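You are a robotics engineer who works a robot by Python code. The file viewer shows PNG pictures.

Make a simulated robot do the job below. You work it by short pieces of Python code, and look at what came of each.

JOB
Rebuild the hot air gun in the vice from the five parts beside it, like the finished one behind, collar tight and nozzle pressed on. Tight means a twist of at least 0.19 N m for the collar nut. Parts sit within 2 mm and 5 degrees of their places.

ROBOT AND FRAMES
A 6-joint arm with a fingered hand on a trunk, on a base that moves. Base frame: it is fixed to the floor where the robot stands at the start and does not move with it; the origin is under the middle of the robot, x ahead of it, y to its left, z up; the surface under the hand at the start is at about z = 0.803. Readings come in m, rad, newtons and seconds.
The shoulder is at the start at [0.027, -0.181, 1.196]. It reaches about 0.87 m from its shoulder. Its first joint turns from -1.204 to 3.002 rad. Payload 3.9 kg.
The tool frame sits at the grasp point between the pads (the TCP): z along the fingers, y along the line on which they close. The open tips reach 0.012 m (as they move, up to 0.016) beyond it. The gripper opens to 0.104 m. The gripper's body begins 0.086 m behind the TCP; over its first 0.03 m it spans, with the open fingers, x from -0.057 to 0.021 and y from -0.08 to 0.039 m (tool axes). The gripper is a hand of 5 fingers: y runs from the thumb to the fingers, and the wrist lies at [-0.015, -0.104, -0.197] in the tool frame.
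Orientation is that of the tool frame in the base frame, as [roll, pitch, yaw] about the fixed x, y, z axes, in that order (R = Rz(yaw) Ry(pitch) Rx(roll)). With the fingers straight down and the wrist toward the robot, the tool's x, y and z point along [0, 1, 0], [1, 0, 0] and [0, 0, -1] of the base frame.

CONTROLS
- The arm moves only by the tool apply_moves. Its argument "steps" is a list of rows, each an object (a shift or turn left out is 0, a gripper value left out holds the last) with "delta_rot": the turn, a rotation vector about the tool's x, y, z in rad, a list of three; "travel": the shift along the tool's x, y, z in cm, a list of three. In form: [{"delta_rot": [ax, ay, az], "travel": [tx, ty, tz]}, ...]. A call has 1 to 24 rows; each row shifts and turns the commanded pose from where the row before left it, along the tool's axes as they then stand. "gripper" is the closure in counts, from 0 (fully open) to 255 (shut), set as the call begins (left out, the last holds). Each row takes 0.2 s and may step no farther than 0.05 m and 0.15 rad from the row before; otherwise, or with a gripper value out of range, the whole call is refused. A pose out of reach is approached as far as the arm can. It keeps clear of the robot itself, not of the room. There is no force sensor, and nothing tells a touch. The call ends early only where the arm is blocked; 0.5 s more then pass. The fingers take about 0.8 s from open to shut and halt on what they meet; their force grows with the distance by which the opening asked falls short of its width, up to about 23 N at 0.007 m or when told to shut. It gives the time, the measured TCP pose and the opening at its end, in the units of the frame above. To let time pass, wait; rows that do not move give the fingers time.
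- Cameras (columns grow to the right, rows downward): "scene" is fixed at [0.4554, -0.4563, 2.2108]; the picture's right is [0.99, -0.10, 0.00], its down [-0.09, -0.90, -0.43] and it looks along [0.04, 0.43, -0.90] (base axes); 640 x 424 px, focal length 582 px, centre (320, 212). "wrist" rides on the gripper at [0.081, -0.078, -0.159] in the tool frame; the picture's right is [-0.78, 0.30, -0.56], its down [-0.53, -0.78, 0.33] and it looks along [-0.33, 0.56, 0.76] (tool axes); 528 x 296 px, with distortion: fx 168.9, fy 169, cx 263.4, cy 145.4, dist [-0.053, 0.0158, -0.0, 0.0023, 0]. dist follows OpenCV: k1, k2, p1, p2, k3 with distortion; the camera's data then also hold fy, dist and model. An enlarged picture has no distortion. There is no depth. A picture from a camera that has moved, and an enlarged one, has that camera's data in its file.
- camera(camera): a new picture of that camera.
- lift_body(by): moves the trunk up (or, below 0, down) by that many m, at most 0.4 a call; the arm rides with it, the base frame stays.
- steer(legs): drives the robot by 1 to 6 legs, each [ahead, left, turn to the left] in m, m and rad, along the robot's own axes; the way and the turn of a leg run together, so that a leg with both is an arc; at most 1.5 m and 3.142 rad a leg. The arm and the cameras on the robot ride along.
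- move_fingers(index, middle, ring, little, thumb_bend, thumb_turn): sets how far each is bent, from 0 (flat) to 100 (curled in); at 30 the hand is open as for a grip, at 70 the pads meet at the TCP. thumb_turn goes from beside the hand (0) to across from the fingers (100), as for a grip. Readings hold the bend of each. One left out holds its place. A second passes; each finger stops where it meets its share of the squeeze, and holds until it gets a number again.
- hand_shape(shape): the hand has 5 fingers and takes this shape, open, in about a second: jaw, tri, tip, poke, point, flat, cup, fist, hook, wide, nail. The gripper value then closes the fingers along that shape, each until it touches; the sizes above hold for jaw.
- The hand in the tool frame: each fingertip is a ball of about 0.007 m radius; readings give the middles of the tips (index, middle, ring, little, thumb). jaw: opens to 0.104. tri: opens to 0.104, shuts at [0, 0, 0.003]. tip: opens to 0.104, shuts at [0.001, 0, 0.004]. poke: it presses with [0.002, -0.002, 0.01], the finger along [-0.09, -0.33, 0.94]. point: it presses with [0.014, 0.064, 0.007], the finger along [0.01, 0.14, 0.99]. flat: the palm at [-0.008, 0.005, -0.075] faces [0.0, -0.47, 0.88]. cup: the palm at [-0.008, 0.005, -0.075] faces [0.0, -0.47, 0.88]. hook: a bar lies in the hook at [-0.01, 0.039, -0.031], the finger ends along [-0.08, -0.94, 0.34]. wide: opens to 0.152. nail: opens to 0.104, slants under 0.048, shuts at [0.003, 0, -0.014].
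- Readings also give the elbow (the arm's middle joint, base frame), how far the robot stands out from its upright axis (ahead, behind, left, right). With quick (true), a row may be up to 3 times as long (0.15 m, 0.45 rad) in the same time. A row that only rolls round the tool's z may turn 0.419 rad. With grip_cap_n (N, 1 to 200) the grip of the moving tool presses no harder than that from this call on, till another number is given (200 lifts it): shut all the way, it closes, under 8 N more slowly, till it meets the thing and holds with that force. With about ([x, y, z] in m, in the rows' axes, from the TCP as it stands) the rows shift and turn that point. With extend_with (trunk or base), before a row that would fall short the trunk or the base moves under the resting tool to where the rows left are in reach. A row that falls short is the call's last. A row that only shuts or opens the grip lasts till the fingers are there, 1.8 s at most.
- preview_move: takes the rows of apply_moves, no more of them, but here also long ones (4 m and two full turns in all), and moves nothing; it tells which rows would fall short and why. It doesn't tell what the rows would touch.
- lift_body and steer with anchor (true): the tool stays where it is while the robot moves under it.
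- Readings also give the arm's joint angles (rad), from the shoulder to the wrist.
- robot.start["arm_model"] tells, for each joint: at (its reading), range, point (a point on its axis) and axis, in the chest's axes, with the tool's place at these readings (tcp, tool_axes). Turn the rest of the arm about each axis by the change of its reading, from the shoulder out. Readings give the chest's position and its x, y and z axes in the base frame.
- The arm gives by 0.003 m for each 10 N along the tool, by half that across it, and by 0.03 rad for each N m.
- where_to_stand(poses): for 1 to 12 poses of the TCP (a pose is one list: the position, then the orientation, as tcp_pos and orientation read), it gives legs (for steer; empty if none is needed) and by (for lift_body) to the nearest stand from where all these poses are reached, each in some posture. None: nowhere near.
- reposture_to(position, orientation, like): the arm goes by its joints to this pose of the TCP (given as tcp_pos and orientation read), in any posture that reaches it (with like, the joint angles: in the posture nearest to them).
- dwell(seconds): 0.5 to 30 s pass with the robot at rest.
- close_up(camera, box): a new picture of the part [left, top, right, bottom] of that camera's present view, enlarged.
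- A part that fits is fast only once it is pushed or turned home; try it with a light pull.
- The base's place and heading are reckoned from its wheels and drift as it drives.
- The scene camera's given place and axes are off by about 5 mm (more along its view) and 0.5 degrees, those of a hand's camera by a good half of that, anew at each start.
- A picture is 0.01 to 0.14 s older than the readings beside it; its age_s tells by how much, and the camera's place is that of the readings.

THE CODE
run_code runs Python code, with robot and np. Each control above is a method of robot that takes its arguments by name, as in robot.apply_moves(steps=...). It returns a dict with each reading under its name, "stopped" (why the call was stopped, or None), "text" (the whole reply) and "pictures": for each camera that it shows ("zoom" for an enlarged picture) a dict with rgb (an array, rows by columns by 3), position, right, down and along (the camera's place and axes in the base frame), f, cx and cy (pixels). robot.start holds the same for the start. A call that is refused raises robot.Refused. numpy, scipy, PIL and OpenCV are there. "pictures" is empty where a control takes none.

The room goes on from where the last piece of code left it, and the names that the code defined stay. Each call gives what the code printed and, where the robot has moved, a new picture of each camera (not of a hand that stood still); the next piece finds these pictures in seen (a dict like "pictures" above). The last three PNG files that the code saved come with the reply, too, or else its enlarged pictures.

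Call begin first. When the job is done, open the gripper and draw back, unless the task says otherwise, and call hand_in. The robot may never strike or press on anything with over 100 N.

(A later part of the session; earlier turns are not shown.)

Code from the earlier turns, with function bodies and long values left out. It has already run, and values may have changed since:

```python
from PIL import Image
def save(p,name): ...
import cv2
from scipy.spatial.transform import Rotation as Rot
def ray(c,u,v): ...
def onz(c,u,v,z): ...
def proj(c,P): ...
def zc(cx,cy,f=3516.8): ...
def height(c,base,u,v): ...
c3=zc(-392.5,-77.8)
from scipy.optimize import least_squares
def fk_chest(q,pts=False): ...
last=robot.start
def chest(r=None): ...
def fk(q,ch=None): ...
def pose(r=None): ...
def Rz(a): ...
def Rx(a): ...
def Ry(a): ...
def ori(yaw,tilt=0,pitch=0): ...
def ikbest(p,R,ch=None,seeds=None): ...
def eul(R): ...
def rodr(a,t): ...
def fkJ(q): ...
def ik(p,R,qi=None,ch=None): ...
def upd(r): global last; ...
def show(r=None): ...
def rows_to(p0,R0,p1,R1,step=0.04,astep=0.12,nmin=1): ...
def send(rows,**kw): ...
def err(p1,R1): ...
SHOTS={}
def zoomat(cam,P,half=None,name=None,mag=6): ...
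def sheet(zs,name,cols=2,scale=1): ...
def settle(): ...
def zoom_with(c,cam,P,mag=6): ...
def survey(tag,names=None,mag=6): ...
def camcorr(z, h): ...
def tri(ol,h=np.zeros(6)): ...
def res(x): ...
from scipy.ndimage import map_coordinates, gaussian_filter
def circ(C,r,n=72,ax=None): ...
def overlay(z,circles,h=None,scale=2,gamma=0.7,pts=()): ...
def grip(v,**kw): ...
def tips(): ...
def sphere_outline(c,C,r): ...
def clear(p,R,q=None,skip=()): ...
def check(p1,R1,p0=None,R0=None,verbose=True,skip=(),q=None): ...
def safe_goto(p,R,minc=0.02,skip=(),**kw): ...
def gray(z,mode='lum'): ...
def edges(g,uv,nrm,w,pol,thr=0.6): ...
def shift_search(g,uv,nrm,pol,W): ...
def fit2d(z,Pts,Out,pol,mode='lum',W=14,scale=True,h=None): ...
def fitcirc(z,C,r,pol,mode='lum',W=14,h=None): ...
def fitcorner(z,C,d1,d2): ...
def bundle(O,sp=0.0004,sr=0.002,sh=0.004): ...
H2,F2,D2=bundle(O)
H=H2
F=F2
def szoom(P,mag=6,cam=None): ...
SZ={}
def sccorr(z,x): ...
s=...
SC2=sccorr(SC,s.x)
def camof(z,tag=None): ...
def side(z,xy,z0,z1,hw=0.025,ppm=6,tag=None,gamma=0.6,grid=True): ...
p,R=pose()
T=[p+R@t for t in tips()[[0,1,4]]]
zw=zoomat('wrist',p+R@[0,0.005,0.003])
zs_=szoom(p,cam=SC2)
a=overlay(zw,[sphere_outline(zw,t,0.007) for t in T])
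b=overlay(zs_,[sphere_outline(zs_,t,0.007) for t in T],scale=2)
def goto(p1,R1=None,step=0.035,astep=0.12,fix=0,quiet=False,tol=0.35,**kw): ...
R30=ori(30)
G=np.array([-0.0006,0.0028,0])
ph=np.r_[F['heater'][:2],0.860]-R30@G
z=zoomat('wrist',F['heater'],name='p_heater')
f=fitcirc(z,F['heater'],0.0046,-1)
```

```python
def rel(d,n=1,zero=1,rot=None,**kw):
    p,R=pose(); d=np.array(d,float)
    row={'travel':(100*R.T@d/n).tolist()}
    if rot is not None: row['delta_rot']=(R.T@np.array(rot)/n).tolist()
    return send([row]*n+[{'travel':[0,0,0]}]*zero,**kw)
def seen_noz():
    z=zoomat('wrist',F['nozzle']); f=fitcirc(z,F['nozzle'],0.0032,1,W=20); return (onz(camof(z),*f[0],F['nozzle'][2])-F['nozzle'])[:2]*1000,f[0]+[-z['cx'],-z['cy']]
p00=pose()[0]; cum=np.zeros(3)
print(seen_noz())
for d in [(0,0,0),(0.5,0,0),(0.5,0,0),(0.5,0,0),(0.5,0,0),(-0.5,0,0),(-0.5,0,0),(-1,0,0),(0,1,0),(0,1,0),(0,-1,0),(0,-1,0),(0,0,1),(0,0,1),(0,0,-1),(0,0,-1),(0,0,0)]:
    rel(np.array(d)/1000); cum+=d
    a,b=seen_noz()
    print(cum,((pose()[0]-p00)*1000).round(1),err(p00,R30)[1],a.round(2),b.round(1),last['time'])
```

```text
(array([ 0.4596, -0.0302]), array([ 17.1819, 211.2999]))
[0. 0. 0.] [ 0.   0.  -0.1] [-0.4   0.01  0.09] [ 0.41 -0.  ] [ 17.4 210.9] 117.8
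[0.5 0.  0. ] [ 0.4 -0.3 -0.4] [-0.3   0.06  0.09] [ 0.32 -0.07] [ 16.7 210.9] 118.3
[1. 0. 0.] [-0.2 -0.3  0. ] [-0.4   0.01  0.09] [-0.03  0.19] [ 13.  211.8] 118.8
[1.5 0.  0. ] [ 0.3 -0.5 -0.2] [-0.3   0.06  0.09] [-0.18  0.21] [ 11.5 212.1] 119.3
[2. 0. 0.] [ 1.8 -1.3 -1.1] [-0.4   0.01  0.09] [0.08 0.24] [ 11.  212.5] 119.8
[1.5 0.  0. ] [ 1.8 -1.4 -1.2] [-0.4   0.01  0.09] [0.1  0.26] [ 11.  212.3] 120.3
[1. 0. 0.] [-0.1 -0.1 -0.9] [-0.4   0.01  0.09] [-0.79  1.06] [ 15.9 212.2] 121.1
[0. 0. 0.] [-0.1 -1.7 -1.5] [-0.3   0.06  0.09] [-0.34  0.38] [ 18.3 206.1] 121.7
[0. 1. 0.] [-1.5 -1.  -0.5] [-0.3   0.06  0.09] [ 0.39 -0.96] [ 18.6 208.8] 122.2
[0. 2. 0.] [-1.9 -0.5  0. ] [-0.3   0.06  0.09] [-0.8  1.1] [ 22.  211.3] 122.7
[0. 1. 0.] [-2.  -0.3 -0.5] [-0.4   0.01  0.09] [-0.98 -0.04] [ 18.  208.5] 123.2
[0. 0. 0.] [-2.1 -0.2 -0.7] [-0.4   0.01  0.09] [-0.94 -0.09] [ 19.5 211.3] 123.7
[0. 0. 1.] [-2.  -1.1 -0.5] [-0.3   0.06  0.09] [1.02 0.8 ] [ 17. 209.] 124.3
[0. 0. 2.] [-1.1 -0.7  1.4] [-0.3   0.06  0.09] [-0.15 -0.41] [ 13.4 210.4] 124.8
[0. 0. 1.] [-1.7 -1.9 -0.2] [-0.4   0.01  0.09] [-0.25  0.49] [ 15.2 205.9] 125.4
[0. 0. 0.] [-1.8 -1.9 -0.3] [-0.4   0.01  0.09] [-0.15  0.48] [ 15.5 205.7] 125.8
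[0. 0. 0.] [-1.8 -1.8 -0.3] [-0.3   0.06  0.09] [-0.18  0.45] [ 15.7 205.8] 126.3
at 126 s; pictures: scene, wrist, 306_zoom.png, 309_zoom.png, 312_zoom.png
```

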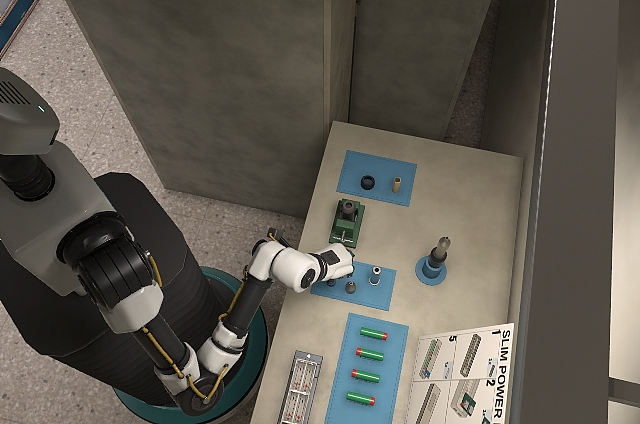

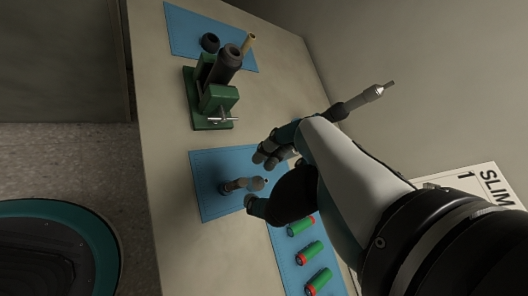

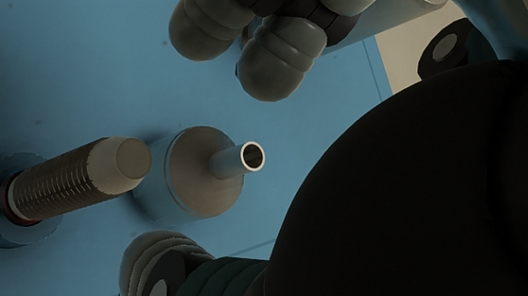

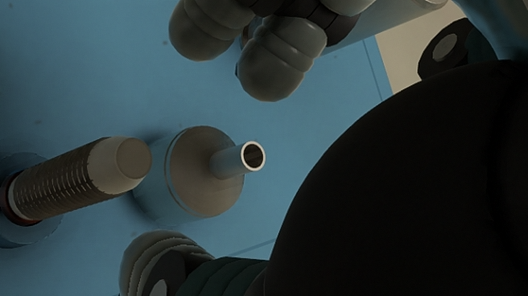

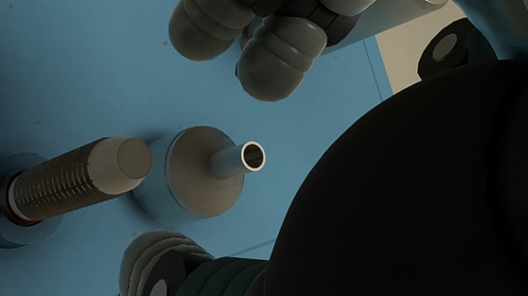

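```python
CMD=list(pose())
def sync():
    CMD[0],CMD[1]=pose()
def send(rows,**kw):
    for i in range(0,len(rows),24):
        ch=rows[i:i+24]
        r=upd(robot.apply_moves(steps=ch,**kw)); ab=np.array(kw.get('about',[0,0,0.]))
        for w in ch:
            pa=CMD[0]+CMD[1]@ab+CMD[1]@np.array(w.get('travel',[0,0,0]))/100
            CMD[1]=CMD[1]@Rot.from_rotvec(w.get('delta_rot',[0,0,0])).as_matrix(); CMD[0]=pa-CMD[1]@ab
        if r.get('stopped') or 'short' in r['text']:
            print('!!',r['text'][:500]); sync(); break
    return r
def dev():
    return err(*CMD)
Z0={'travel':[0,0,0]}
def goto(p1,R1=None,step=0.035,astep=0.12,quiet=False,**kw):
    p1=np.array(p1,float)
    if R1 is None: R1=CMD[1]
    r=send(rows_to(CMD[0],CMD[1],p1,R1,step,astep)+[Z0],**kw)
    if not quiet: print('cmd',CMD[0],'at',pose()[0],'dev',*dev())
    return r
def rel(d,step=0.01,**kw): return goto(CMD[0]+np.array(d,float),None,step=step,**kw)
def grip(v,**kw):
    r=upd(robot.apply_moves(steps=[Z0],gripper=int(v),**kw)); print('opening',r['opening'],(tips()[[0,1,4]]*1000).round(1).tolist()); return r
for dz in [0.06,0.045,0.06,0.035,0.025]: goto(ph+[0,0,dz],R30)
```

```text
cmd [ 0.5315 -0.0012  0.92  ] at [ 0.5329 -0.0009  0.9191] dev [ 1.4  0.3 -0.9] [-0.3   0.06  0.09]
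cmd [ 0.5315 -0.0012  0.905 ] at [ 0.5324 -0.0003  0.9038] dev [ 0.9  0.9 -1.2] [-0.4   0.01  0.09]
cmd [ 0.5315 -0.0012  0.92  ] at [ 0.5328 -0.0006  0.9207] dev [1.3 0.6 0.7] [-0.3   0.06  0.09]
cmd [ 0.5315 -0.0012  0.895 ] at [ 0.5317 -0.0006  0.8936] dev [ 0.2  0.6 -1.4] [-0.3   0.06  0.09]
cmd [ 0.5315 -0.0012  0.885 ] at [ 0.5308 -0.0008  0.8843] dev [-0.7  0.4 -0.7] [-0.3   0.06  0.09]
at 130 s; pictures: scene, wrist
```

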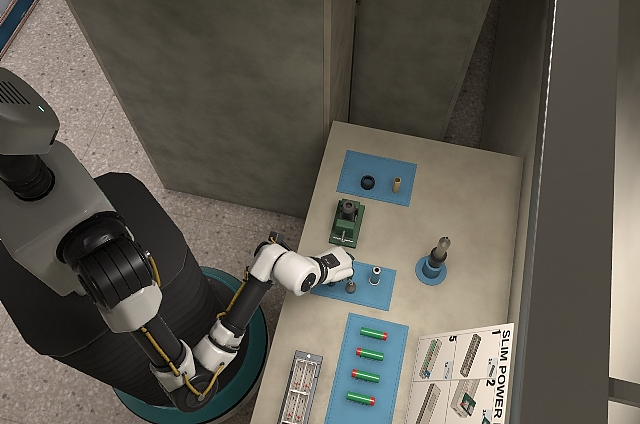

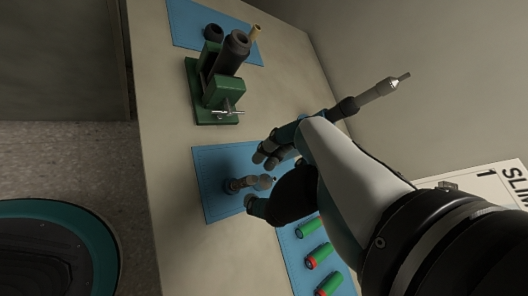

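```python
CMD[0]=CMD[0]+np.array([0.6,0.55,-0.7])/1000; CMD[1]=Rot.from_rotvec(np.radians([-0.33,0.05,0.09])).as_matrix()@CMD[1]
goto(ph+[0,0,0.015],R30,step=0.01); goto(ph,R30,step=0.008)
Hc=F['heater']
def hview(name,Hc=F['heater']):
    z=zoomat('wrist',Hc-[0,0,0.028],name=name,mag=5)
    return overlay(z,[(Hc,0.0046),(Hc-[0,0,0.0115],0.0067),(Hc-[0,0,0.058],0.0073)])
Image.fromarray(hview('h0')).save('a.png')
```

```text
cmd [ 0.5315 -0.0012  0.875 ] at [ 0.5325 -0.0012  0.875 ] dev [ 1. -0.  0.] [ 0.27 -0.01  0.09]
cmd [ 0.5315 -0.0012  0.86  ] at [ 0.5309 -0.0006  0.8597] dev [-0.6  0.6 -0.3] [ 0.27 -0.01  0.09]
at 131 s; pictures: scene, wrist, a.png
```

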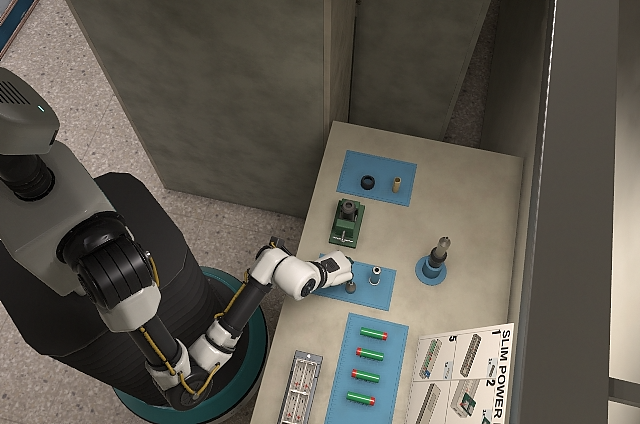

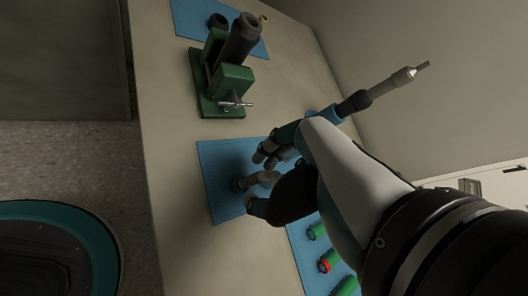

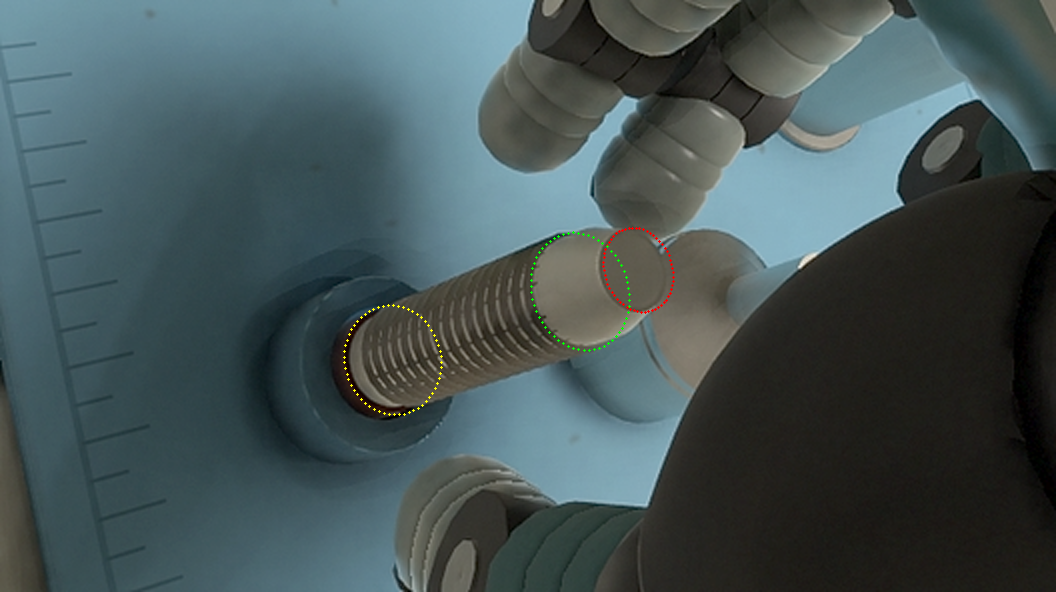

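```python
grip(255,grip_cap_n=5); upd(robot.dwell(seconds=0.7)); print(last['opening'],tips()[[0,1,4]]*1000,dev())
Image.fromarray(hview('h1')).save('a.png')
```

```text
opening 0.0051 [[8.8, 6.4, 4.6], [-9.0, 10.4, 4.3], [0.4, -13.2, 2.7]]
0.0051 [[  8.8   6.4   4.6]
 [ -8.1   8.9   3.6]
 [  0.4 -13.2   2.7]] (array([-0.5,  0.8, -0.1]), array([ 0.27, -0.01,  0.09]))
at 134 s; pictures: scene, wrist, a.png
```

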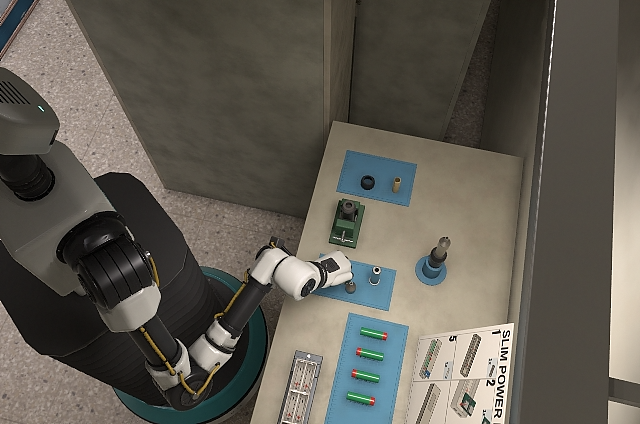

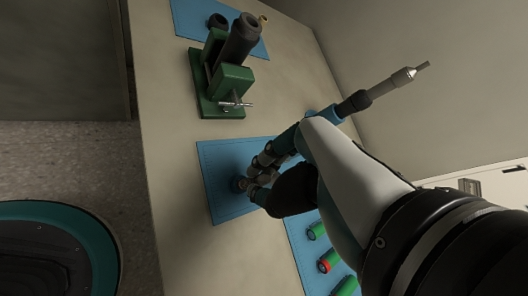

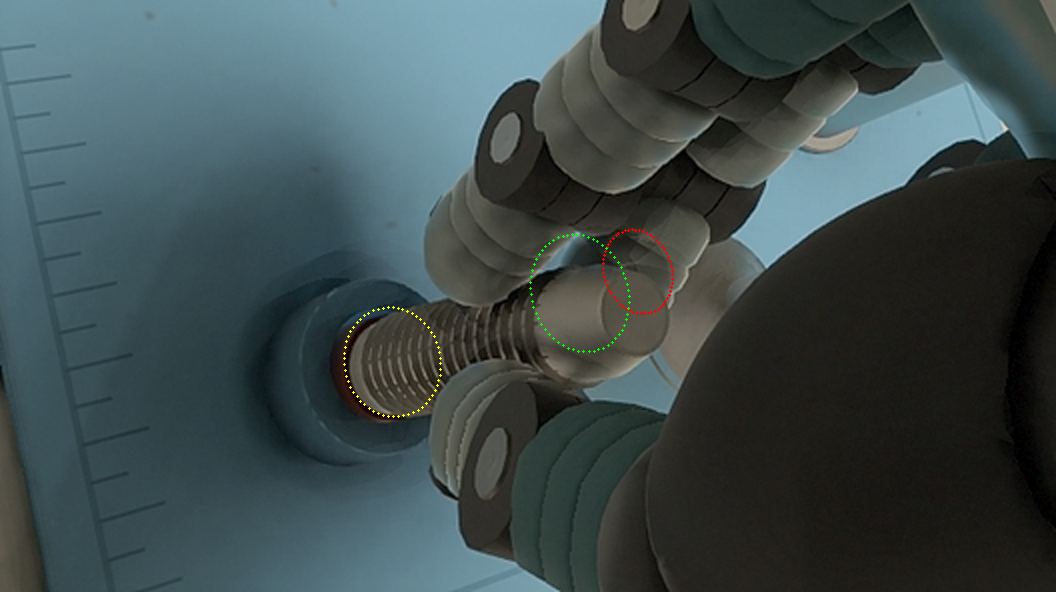

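```python
grip(190); 
G=np.array([-0.0015,-0.0006,0]); ph=np.r_[F['heater'][:2],0.860]-R30@G
goto(ph,R30); a=hview('h2')
grip(255,grip_cap_n=5); upd(robot.dwell(seconds=0.7)); print(last['opening'],tips()[[0,1,4]]*1000,dev())
b=hview('h3'); Image.fromarray(a).save('a.png');Image.fromarray(b).save('b.png')
```

```text
opening 0.0267 [[8.7, 19.5, 3.8], [-7.3, 19.1, 4.7], [0.4, -21.6, 3.9]]
cmd [0.534  0.0013 0.86  ] at [0.5347 0.0019 0.8594] dev [ 0.7  0.6 -0.6] [ 0.27 -0.01  0.09]
opening 0.0033 [[9.9, 9.9, 4.1], [-9.0, 9.6, 5.0], [0.0, -12.3, 4.0]]
0.0034 [[  9.9   9.9   4.1]
 [ -8.6   9.2   5.7]
 [  1.8 -11.7   4. ]] (array([ 0.5,  0.7, -0.3]), array([ 0.27, -0.01,  0.09]))
at 138 s; pictures: scene, wrist, a.png, b.png
```

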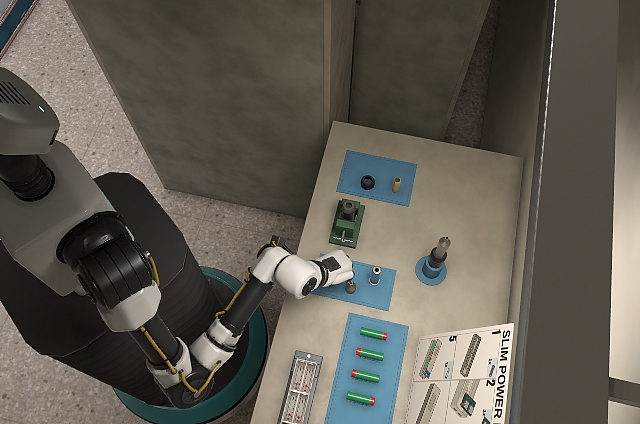

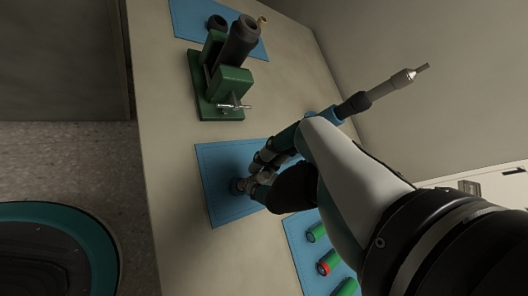

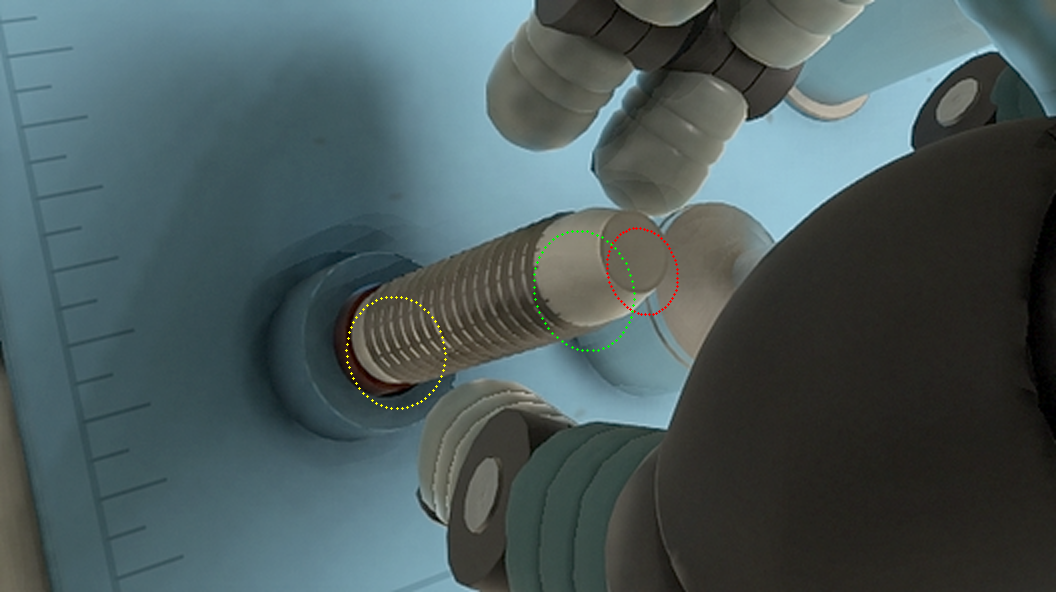

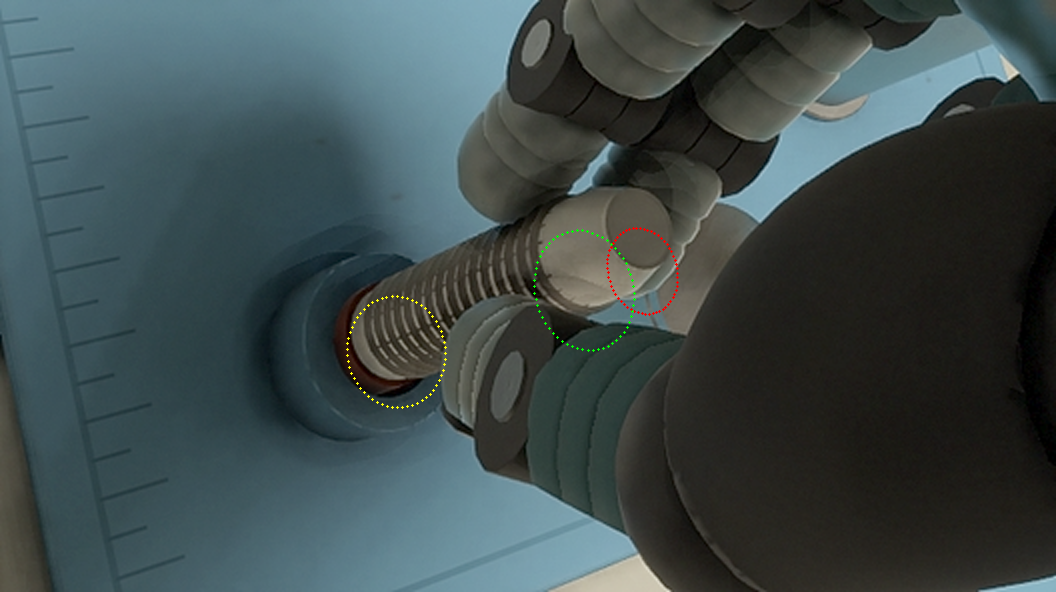

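```python
grip(255,grip_cap_n=12); upd(robot.dwell(seconds=0.7)); print(last['opening'],tips()[[0,1,4]]*1000,dev())
a=hview('h4')
rel([0,0,0.03],step=0.005); print(last['opening'],tips()[[0,1,4]]*1000)
b=hview('h5',F['heater']+[0,0,0.03]); Image.fromarray(a).save('a.png');Image.fromarray(b).save('b.png')
```

```text
opening 0.0036 [[8.8, 9.5, 3.9], [-7.3, 9.4, 4.1], [-0.3, -10.5, 3.2]]
0.0037 [[  8.8   9.5   3.9]
 [ -9.    8.7   3.7]
 [ -0.3 -10.5   3.2]] (array([ 0.5,  0.7, -0.6]), array([ 0.27, -0.01,  0.09]))
cmd [0.534  0.0013 0.89  ] at [0.5342 0.0021 0.8909] dev [0.2 0.8 0.9] [ 0.27 -0.01  0.09]
0.0037 [[  8.8   9.5   3.9]
 [ -7.5   9.4   4.4]
 [ -0.3 -10.5   3.2]]
at 141 s; pictures: scene, wrist, a.png, b.png
```

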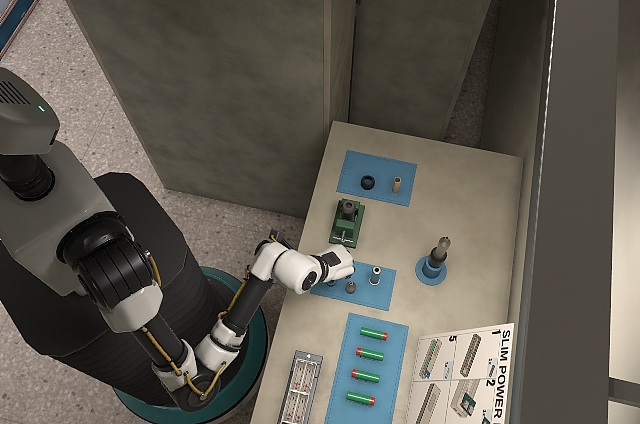

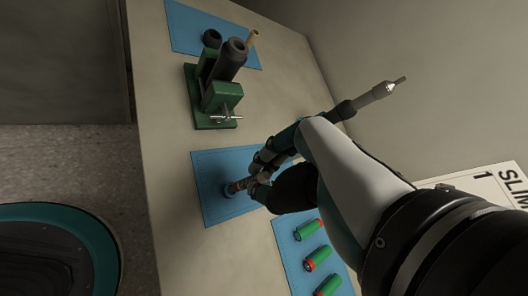

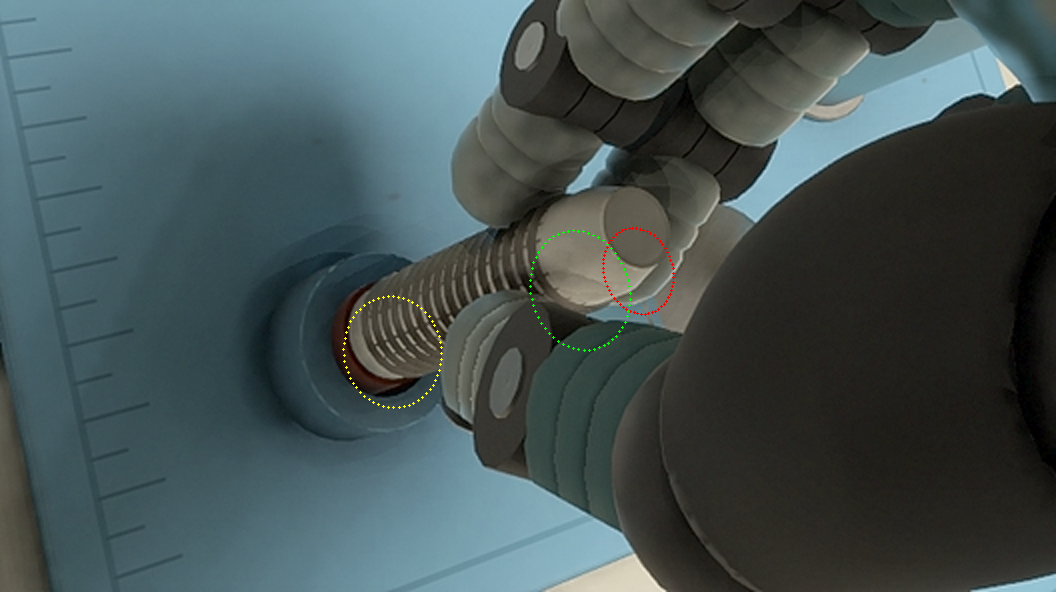

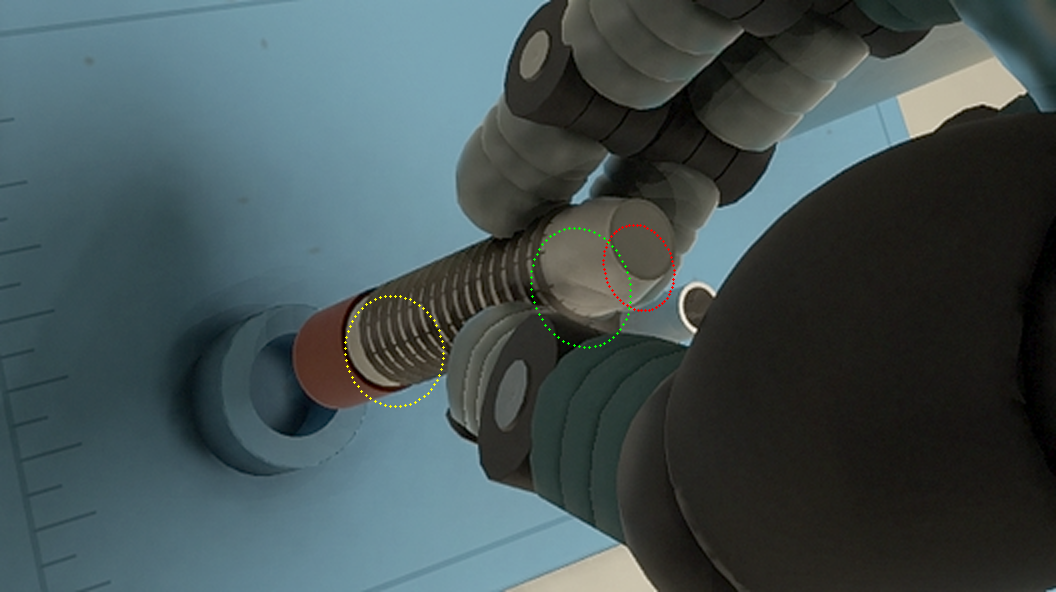

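```python
def cgrad(z):
    a=np.log(np.asarray(z['rgb']).astype(float)+10)*60
    return [gaussian_filter(a[...,k],0.7) for k in range(3)]
def cedges(gs,uv,nrm,w,thr=0.9):
    s=np.arange(-w,w+0.01,0.25)
    X=uv[:,0,None]+nrm[:,0,None]*s; Y=uv[:,1,None]+nrm[:,1,None]*s
    d=sum(gaussian_filter(np.gradient(map_coordinates(g,[Y,X],order=1,mode='nearest'),0.25,axis=1),(0,2))**2 for g in gs); d=np.sqrt(d/3)
    i=(d*np.exp(-0.5*(s/(1.2*w))**2)).argmax(1); st=d[np.arange(len(i)),i]; Hh,W=gs[0].shape
    ok=(i>0)&(i<len(s)-1)&(st>thr)&(uv[:,0]>3)&(uv[:,0]<W-4)&(uv[:,1]>3)&(uv[:,1]<Hh-4)
    return s[i],ok
def curves(c,T,u,feats):
    # T top point, u unit axis pointing up; feats: ('c',s,r,a0,a1) angle 0 = toward camera, + = to the left seen from camera... ; ('l',s0,s1,r,side)
    out=[]
    for f in feats:
        if f[0]=='c':
            C=T-u*f[1]; v=c['position']-C; e1=v-u*(v@u); e1/=np.linalg.norm(e1); e2=np.cross(u,e1)
            t=np.radians(np.linspace(f[3],f[4],max(6,int(abs(f[4]-f[3])/6))))
            Pn=C+f[2]*(np.outer(np.cos(t),e1)+np.outer(np.sin(t),e2)); tg=-np.outer(np.sin(t),e1)+np.outer(np.cos(t),e2)
        else:
            v=c['position']-T; e1=v-u*(v@u); D=np.linalg.norm(e1); e1/=D; e2=np.cross(u,e1); a=np.arccos(f[3]/D)*f[4]
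            ss=np.linspace(f[1],f[2],20); Pn=T-np.outer(ss,u)+f[3]*(np.cos(a)*e1+np.sin(a)*e2); tg=np.tile(u,(20,1))
        uv=proj(c,Pn); t2=proj(c,Pn+1e-4*tg)-uv; n=np.stack([t2[:,1],-t2[:,0]],1); n/=np.linalg.norm(n,axis=1)[:,None]
        out.append((uv,n))
    return out
def drawc(z,cv,scale=2,gamma=0.7,im=None):
    if im is None:
        im=(255*(np.asarray(z['rgb'])/255.)**gamma).astype(np.uint8); im=cv2.resize(im,None,fx=scale,fy=scale,interpolation=cv2.INTER_CUBIC)
    cols=[(255,0,0),(0,255,0),(255,255,0),(0,255,255),(255,0,255)]
    for k,(uv,n) in enumerate(cv):
        for u,v in uv: cv2.circle(im,(int(round((u+.5)*scale-.5)),int(round((v+.5)*scale-.5))),1,cols[k%5],-1)
    return im
def axis(x): 
    u=np.array([x[0],x[1],1.]); return u/np.linalg.norm(u)
def fitmodel(z,model,x0,sig,ws=(6,4,2.5,2),c=None,verbose=True):
    # model(x)-> (T,u,feats); x0 prior mean/start, sig prior sd
    c=c or camof(z); gs=cgrad(z); x=np.array(x0,float); x0=x.copy(); sig=np.array(sig,float)
    def allc(x):
        cv=curves(c,*model(x)); return np.concatenate([a for a,b in cv]),np.concatenate([b for a,b in cv])
    for w in ws:
        uv,n=allc(x); e,ok=cedges(gs,uv,n,w); tgt=uv+n*e[:,None]
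        s=least_squares(lambda x:np.r_[(((allc(x)[0]-tgt)*n).sum(1))[ok]/1.0,(x-x0)/sig],x,x_scale=np.minimum(sig,0.002),loss='cauchy',f_scale=max(0.6,w/4),max_nfev=20); x=s.x
    r=s.fun[:ok.sum()]
    if verbose: print('inliers',(np.abs(r)<0.8).sum(),'/',len(ok),'x mm',(x*1000).round(1))
    return x,curves(c,*model(x))
def tiptop(z,u,v,zz): return onz(camof(z),u,v,zz)
# upright reference
def mh0(x): return x[:3],axis([0,0]),[('c',0,0.0046,-180,180),('c',x[3],0.0066,-70,70),('l',0.016,0.055,x[4],1),('l',0.016,0.055,x[4],-1),('c',x[5],x[4],-70,70)]
x,cv=fitmodel(SHOTS['h0'],mh0,list(F['heater'])+[0.0115,0.0068,0.058],[.002,.002,.0002,.002,.001,.002],ws=(3,2,2))
Image.fromarray(drawc(SHOTS['h0'],cv)).save('a.png')
z=zoomat('wrist',F['heater']+[0,0,0.03-0.033],name='h6')
Image.fromarray(drawc(z,[])).save('b.png')
```

```text
inliers 136 / 146 x mm [536.7  -0.9 871.1  10.6   7.   57.4]
at 141 s; pictures: a.png, b.png
```

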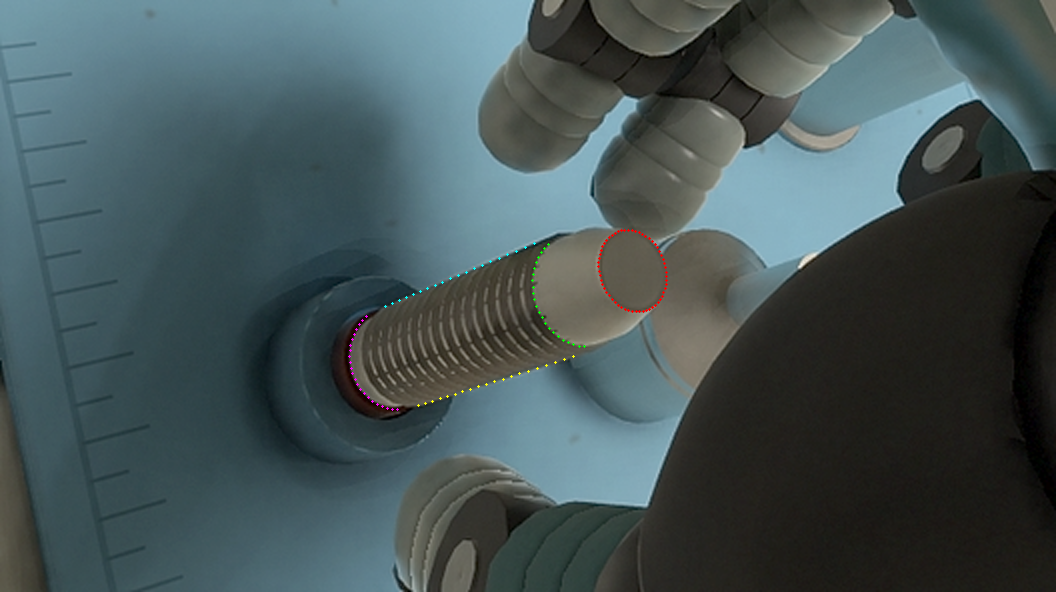

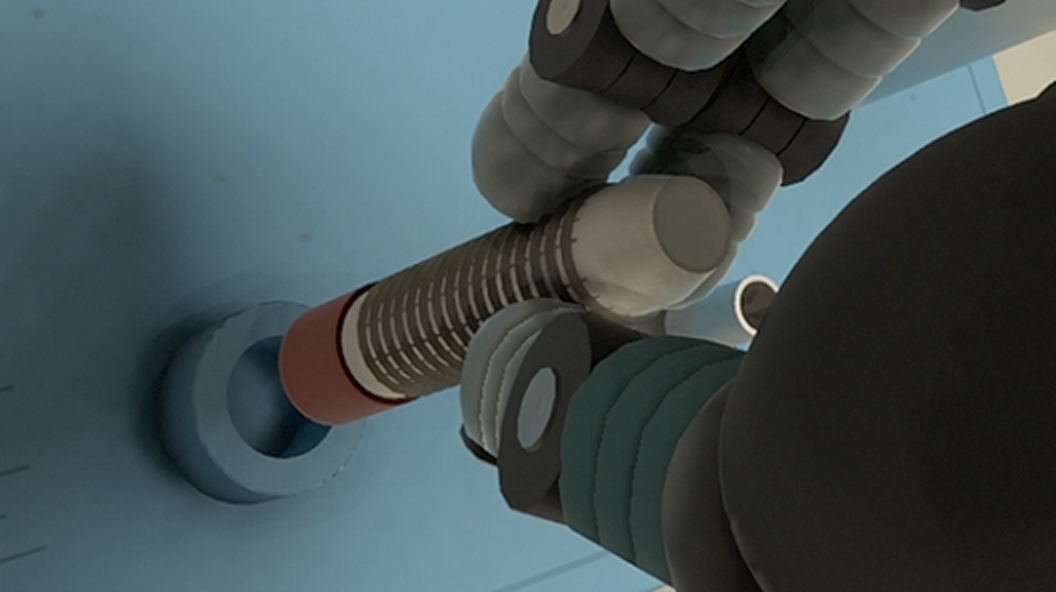

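```python
def fitmodel(z,model,x0,sig,ws=(6,4,2.5,2),c=None,verbose=True,start=None):
    c=c or camof(z); gs=cgrad(z); x0=np.array(x0,float); x=x0.copy() if start is None else np.array(start,float); sig=np.array(sig,float)
    def allc(x):
        cv=curves(c,*model(x)); return np.concatenate([a for a,b in cv]),np.concatenate([b for a,b in cv])
    for w in ws:
        uv,n=allc(x); e,ok=cedges(gs,uv,n,w); tgt=uv+n*e[:,None]; wt=ok*1.0
        for it in range(3):
            s=least_squares(lambda x:np.r_[((allc(x)[0]-tgt)*n).sum(1)*wt/2.0,(x-x0)/sig],x,x_scale=np.minimum(sig,0.002),max_nfev=6); x=s.x
            r=((allc(x)[0]-tgt)*n).sum(1); wt=ok/np.sqrt(1+(r/max(0.5,w/5))**2)
    if verbose: print('inliers',((np.abs(r)<0.8)&ok).sum(),'/',len(ok),'x mm',(x*1000).round(1))
    return x,curves(c,*model(x))
def mh0(x): return x[:3],axis([0,0]),[('c',0,x[6],-180,180),('c',x[3],0.0066,-70,70),('l',0.016,0.055,x[4],1),('l',0.016,0.055,x[4],-1),('c',x[5],x[4],-70,70)]
xr,cv=fitmodel(SHOTS['h0'],mh0,list(F['heater'])+[0.0115,0.0068,0.057,0.0045],[.002,.002,.0001,.002,.001,.002,.0005],ws=(3,2,2))
def mh(x): return x[:3],axis(x[3:5]),[('c',0,xr[6],-180,180),('c',xr[3],0.0066,-50,50),('l',0.026,0.055,xr[4],-1),('l',0.043,0.055,xr[4],1),('c',xr[5],xr[4],-70,70),('c',x[5],x[6],-85,85),('l',0.06,0.069,x[6],1),('l',0.06,0.069,x[6],-1)]
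z=SHOTS['h6']; c=camof(z); p,R=z['tcp']
T0=onz(c,691/2,223/2,p[2]+0.0155); W0=onz(c,399/2,334/2,p[2]+0.0155-xr[5]); u0=(T0-W0)/(T0-W0)[2]; print(T0,u0)
x,cv=fitmodel(z,mh,list(T0)+list(u0[:2])+[0.0725,0.0074],[.003,.003,.0002,.05,.05,.003,.001],ws=(4,3,2,2))
Image.fromarray(drawc(z,cv)).save('b.png')
print('top in tool',R.T@(x[:3]-p)*1000,'axis in tool',R.T@axis(x[3:5]),'bottom in tool',R.T@(x[:3]-axis(x[3:5])*x[5]-p)*1000)
```

```text
inliers 132 / 146 x mm [533.5   0.  875.4  10.1   6.8  55.9   4.5]
[0.5359 0.0021 0.9064] [0.0327 0.0002 1.    ]
inliers 184 / 207 x mm [535.9   2.  906.4  45.2   2.4  71.8   6.9]
top in tool [ -0.8856   1.4479 -15.5005] axis in tool [-0.0166  0.0429 -0.9989] bottom in tool [ 0.3027 -1.6309 56.1851]
at 141 s; pictures: b.png
```

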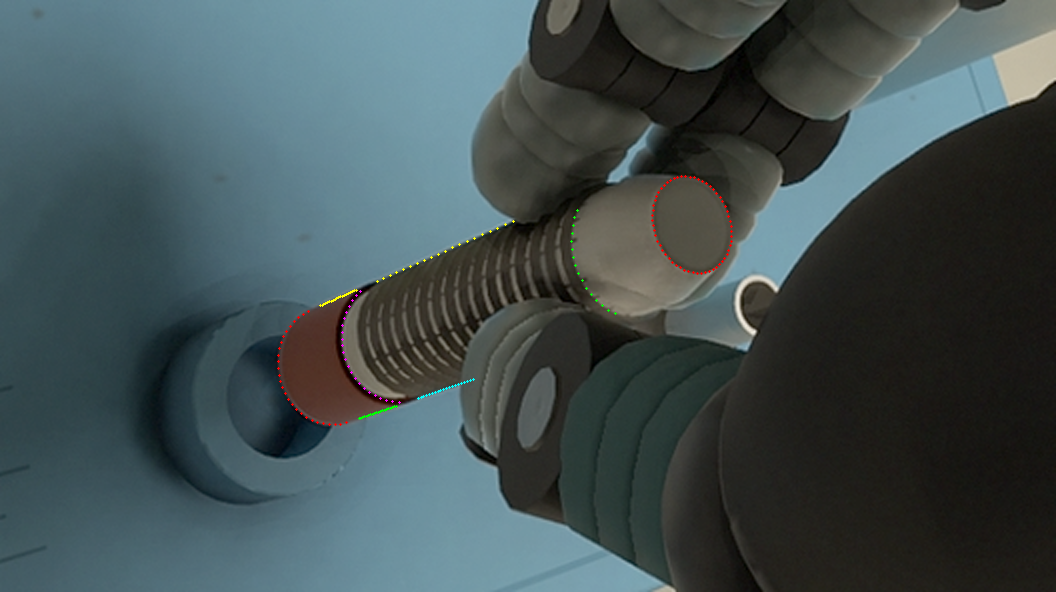

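```python
def align(R,u_tool):
    w=R@u_tool; ax=np.cross(w,[0,0,1.]); 
    return Rot.from_rotvec(ax/max(np.linalg.norm(ax),1e-9)*np.arcsin(min(1,np.linalg.norm(ax)))).as_matrix()@R
held={'u':R.T@axis(x[3:5]),'b':R.T@(x[:3]-axis(x[3:5])*x[5]-p),'t':R.T@(x[:3]-p)}; xh=x.copy()
V=F['vice']
Ra=align(R30,held['u'])
def tcp_for(Pb,R,key='b'): return np.array(Pb)-R@held[key]
rel([0,0,0.115],step=0.03)
safe_goto(tcp_for(V+[0,0,0.025],Ra),Ra,step=0.025)
goto(tcp_for(V+[0,0,0.008],Ra),Ra,step=0.01)
def fit_heater(z):
    p,R=z['tcp']; T0=p+R@held['t']; u0=R@held['u']; u0=u0/u0[2]
    x,cv=fitmodel(z,mh,list(T0)+list(u0[:2])+list(xh[5:7]),[.003,.003,.0002,.05,.05,.0002,.0002],ws=(4,3,2,2))
    u=axis(x[3:5]); return x[:3]-u*x[5],u,cv
def mv(x,arc=(-150,150),arc2=(-100,100)): return x[:3],axis([0,0]),[('c',0,0.0081,*arc),('c',0,0.01345,*arc2),('c',0.0131,0.0178,-75,75)]
def fit_vice(z,arc=(-130,130),arc2=(-100,100)):
    x,cv=fitmodel(z,lambda x:mv(x,arc,arc2),V,[.003,.003,.0002],ws=(8,5,3,2)); return x,cv
z=zoomat('wrist',V+[0,0,0.028],name='h7',mag=5); B,u,cv=fit_heater(z); Vs,cv2_=fit_vice(z)
print('bottom-vice mm',(B-Vs)*1000,'tilt deg',np.degrees(u[:2]),'vice seen',(Vs-V)*1000)
Image.fromarray(drawc(z,cv+cv2_)).save('a.png')
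```

```text
cmd [0.534  0.0013 1.005 ] at [ 0.5335 -0.0008  1.0056] dev [-0.5 -2.1  0.6] [0.32 0.01 0.09]
ik [ 0.46 -0.08  0.    1.94 -0.12 -1.69 -0.01] err 0.0001 clear 0.068 vice dq 0.15
cmd [0.5948 0.1531 1.0018] at [0.5959 0.1536 1.0018] dev [ 1.1  0.5 -0. ] [0.44 0.21 0.11]
cmd [0.5948 0.1531 0.9848] at [0.5959 0.1531 0.9853] dev [ 1.1 -0.   0.5] [0.44 0.34 0.11]
inliers 99 / 207 x mm [ 597.7  152.4 1000.9    6.8   -2.    71.8    6.9]
inliers 87 / 101 x mm [596.1 152.9 920.6]
bottom-vice mm [ 1.0815 -0.3331  8.4465] tilt deg [ 0.3871 -0.1146] vice seen [ 0.3301 -0.1086  0.0071]
at 147 s; pictures: scene, wrist, a.png
```

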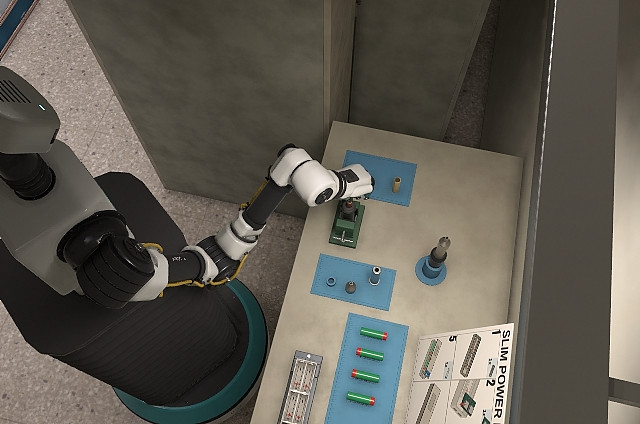

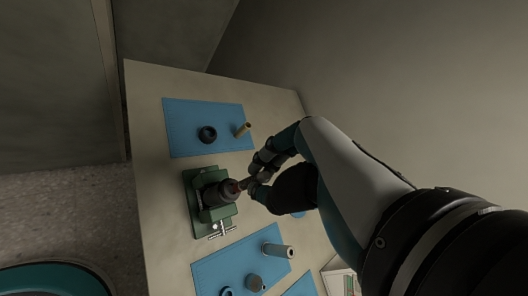

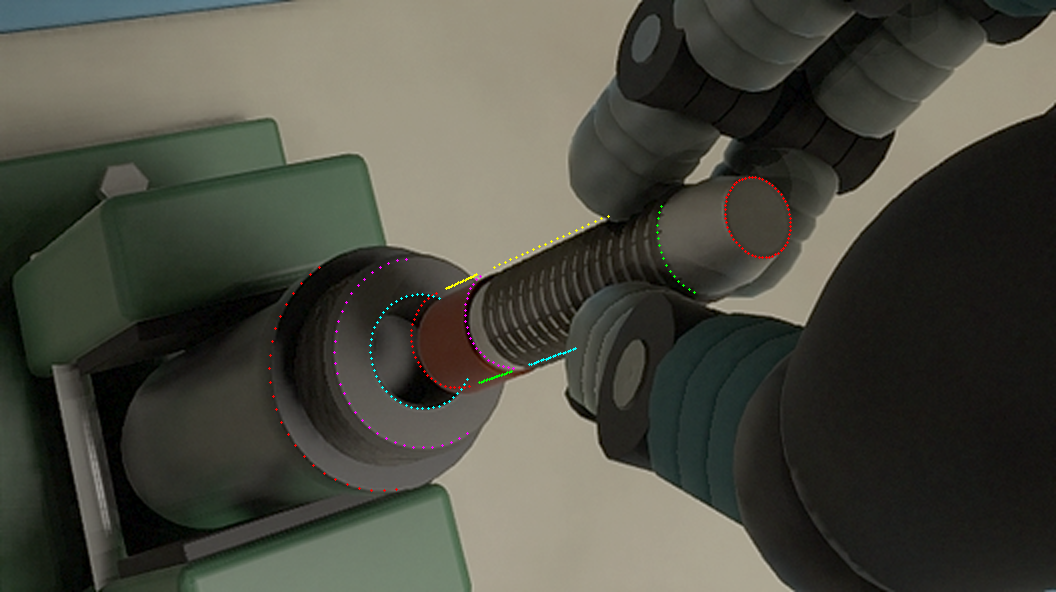

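```python
def fit_heater(z,ws=(8,6,4,3,2,2)):
    p,R=z['tcp']; T0=p+R@held['t']; u0=R@held['u']; u0=u0/u0[2]
    x,cv=fitmodel(z,mh,list(T0)+list(u0[:2])+list(xh[5:7]),[.003,.003,.0002,.05,.05,.0002,.0002],ws=ws)
    u=axis(x[3:5]); return x[:3]-u*x[5],u,cv,x
z=zoomat('wrist',V+[0,0,0.03],name='h8',mag=6); B,u,cv,x=fit_heater(z); Vs,cv2_=fit_vice(z)
print('bottom-vice mm',(B-Vs)*1000,'tilt deg',np.degrees(u[:2]),'vice seen',(Vs-V)*1000, tips()[[0,1,4]])
p,R=z['tcp'];print('top in tool',R.T@(x[:3]-p)*1000,'axis in tool',R.T@u,'bottom in tool',R.T@(B-p)*1000)
Image.fromarray(drawc(z,cv+cv2_)).save('a.png')
```

```text
inliers 179 / 207 x mm [ 597.7  152.3 1000.9    4.3   13.5   71.7    6.9]
inliers 88 / 101 x mm [596.1 152.8 920.6]
bottom-vice mm [ 1.3088 -1.3936  8.5096] tilt deg [0.247  0.7758] vice seen [ 0.2817 -0.204   0.0106] [[ 0.0088  0.0095  0.0039]
 [-0.0082  0.0078  0.0042]
 [-0.0003 -0.0105  0.0032]]
top in tool [ -1.671    1.8109 -15.5053] axis in tool [ 0.0026  0.0521 -0.9986] bottom in tool [-1.8542 -1.9256 56.1318]
at 147 s; pictures: a.png
```

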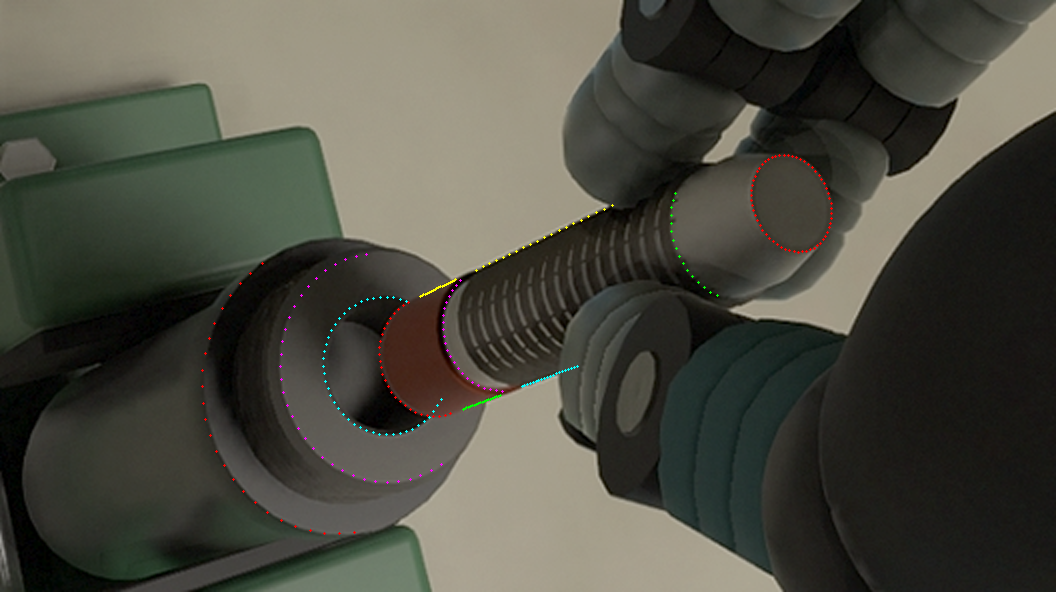

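```python
def setheld(z,T,u,B):
    p,R=z['tcp']; held.update(u=R.T@u,t=R.T@(T-p),b=R.T@(B-p))
def look_heater(name):
    z=zoomat('wrist',CMD[0]+[0,0,-0.027],name=name,mag=6); B,u,cv,x=fit_heater(z); Vs,cv2_=fit_vice(z,arc=(-100,100))
    print('bottom-vice mm',((B-Vs)*1000).round(2),'tilt deg',np.degrees(u[:2]).round(2),'vice seen',((Vs-V)*1000).round(2))
    setheld(z,x[:3],u,B); Image.fromarray(drawc(z,cv+cv2_)).save(name+'.png'); return B-Vs,u
setheld(z,x[:3],u,B)
def correct(d,u,dz,gain=1.0):
    # rotate about held bottom to make u vertical, shift by -d
    Bc=CMD[0]+CMD[1]@held['b']; ax=np.cross(u,[0,0,1.]); Rn=Rot.from_rotvec(ax).as_matrix()@CMD[1]
    goto(Bc+[-gain*d[0],-gain*d[1],dz]-Rn@held['b'],Rn,step=0.005)
correct(B-Vs,u,-0.005)
d,u=look_heater('h9')
```

```text
cmd [0.5932 0.1537 0.9798] at [0.5942 0.1543 0.98  ] dev [1.  0.6 0.2] [0.24 0.39 0.06]
inliers 166 / 207 x mm [597.7 153.3 995.6   5.9   2.3  71.7   6.9]
inliers 70 / 91 x mm [597.5 153.1 920.6]
bottom-vice mm [-0.2  -0.04  3.25] tilt deg [0.34 0.13] vice seen [1.67 0.16 0.01]
at 147 s; pictures: scene, wrist, h9.png
```

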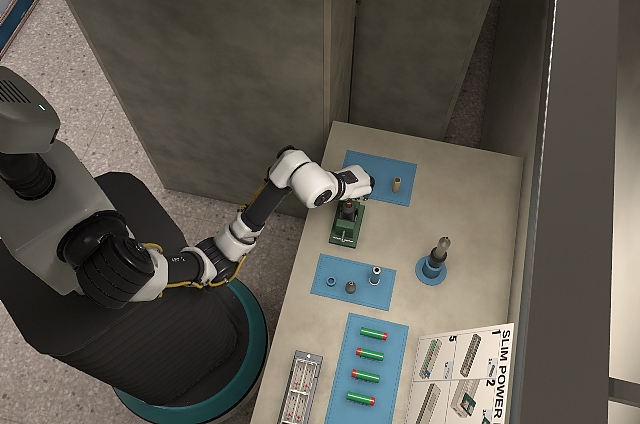

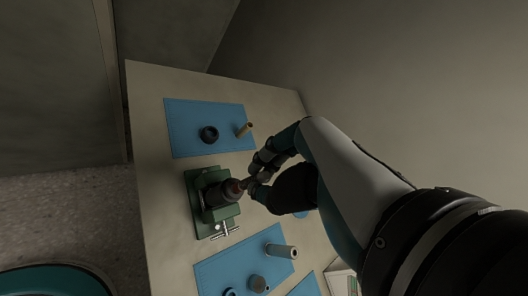

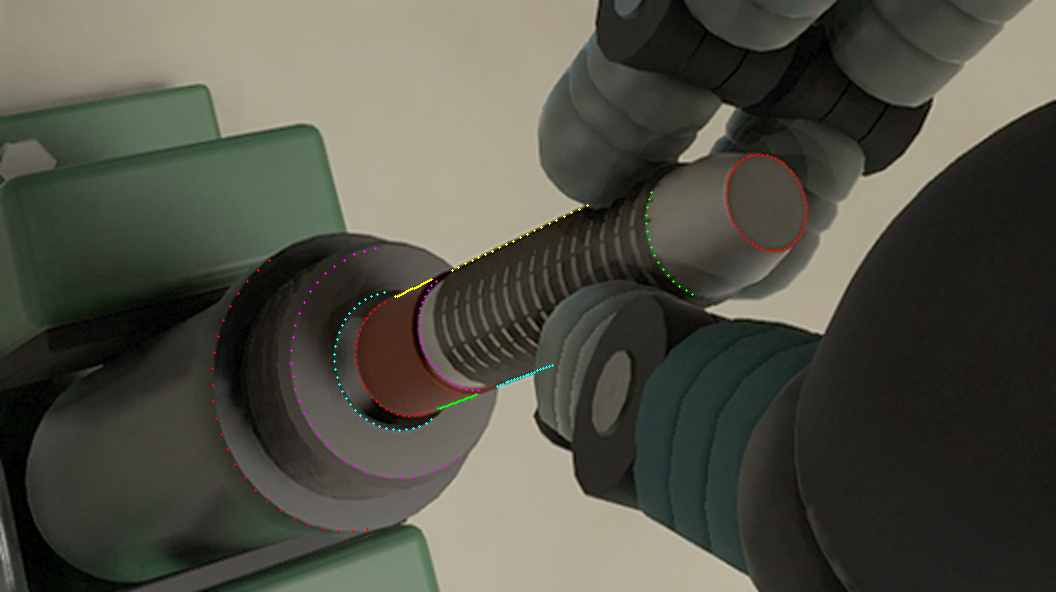

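```python
rel([0,0,-0.007],step=0.002)
z=zoomat('wrist',CMD[0]+[0,0,-0.027],name='h10'); p,R=z['tcp']; T0=p+R@held['t']; u0=R@held['u']
Image.fromarray(drawc(z,curves(camof(z),*mh(list(T0)+list(u0[:2])+list(xh[5:7]))))).save('a.png')
```

```text
cmd [0.5932 0.1537 0.9728] at [0.594  0.1523 0.9729] dev [ 0.8 -1.4  0.1] [0.08 0.43 0.06]
at 149 s; pictures: scene, wrist, a.png
```

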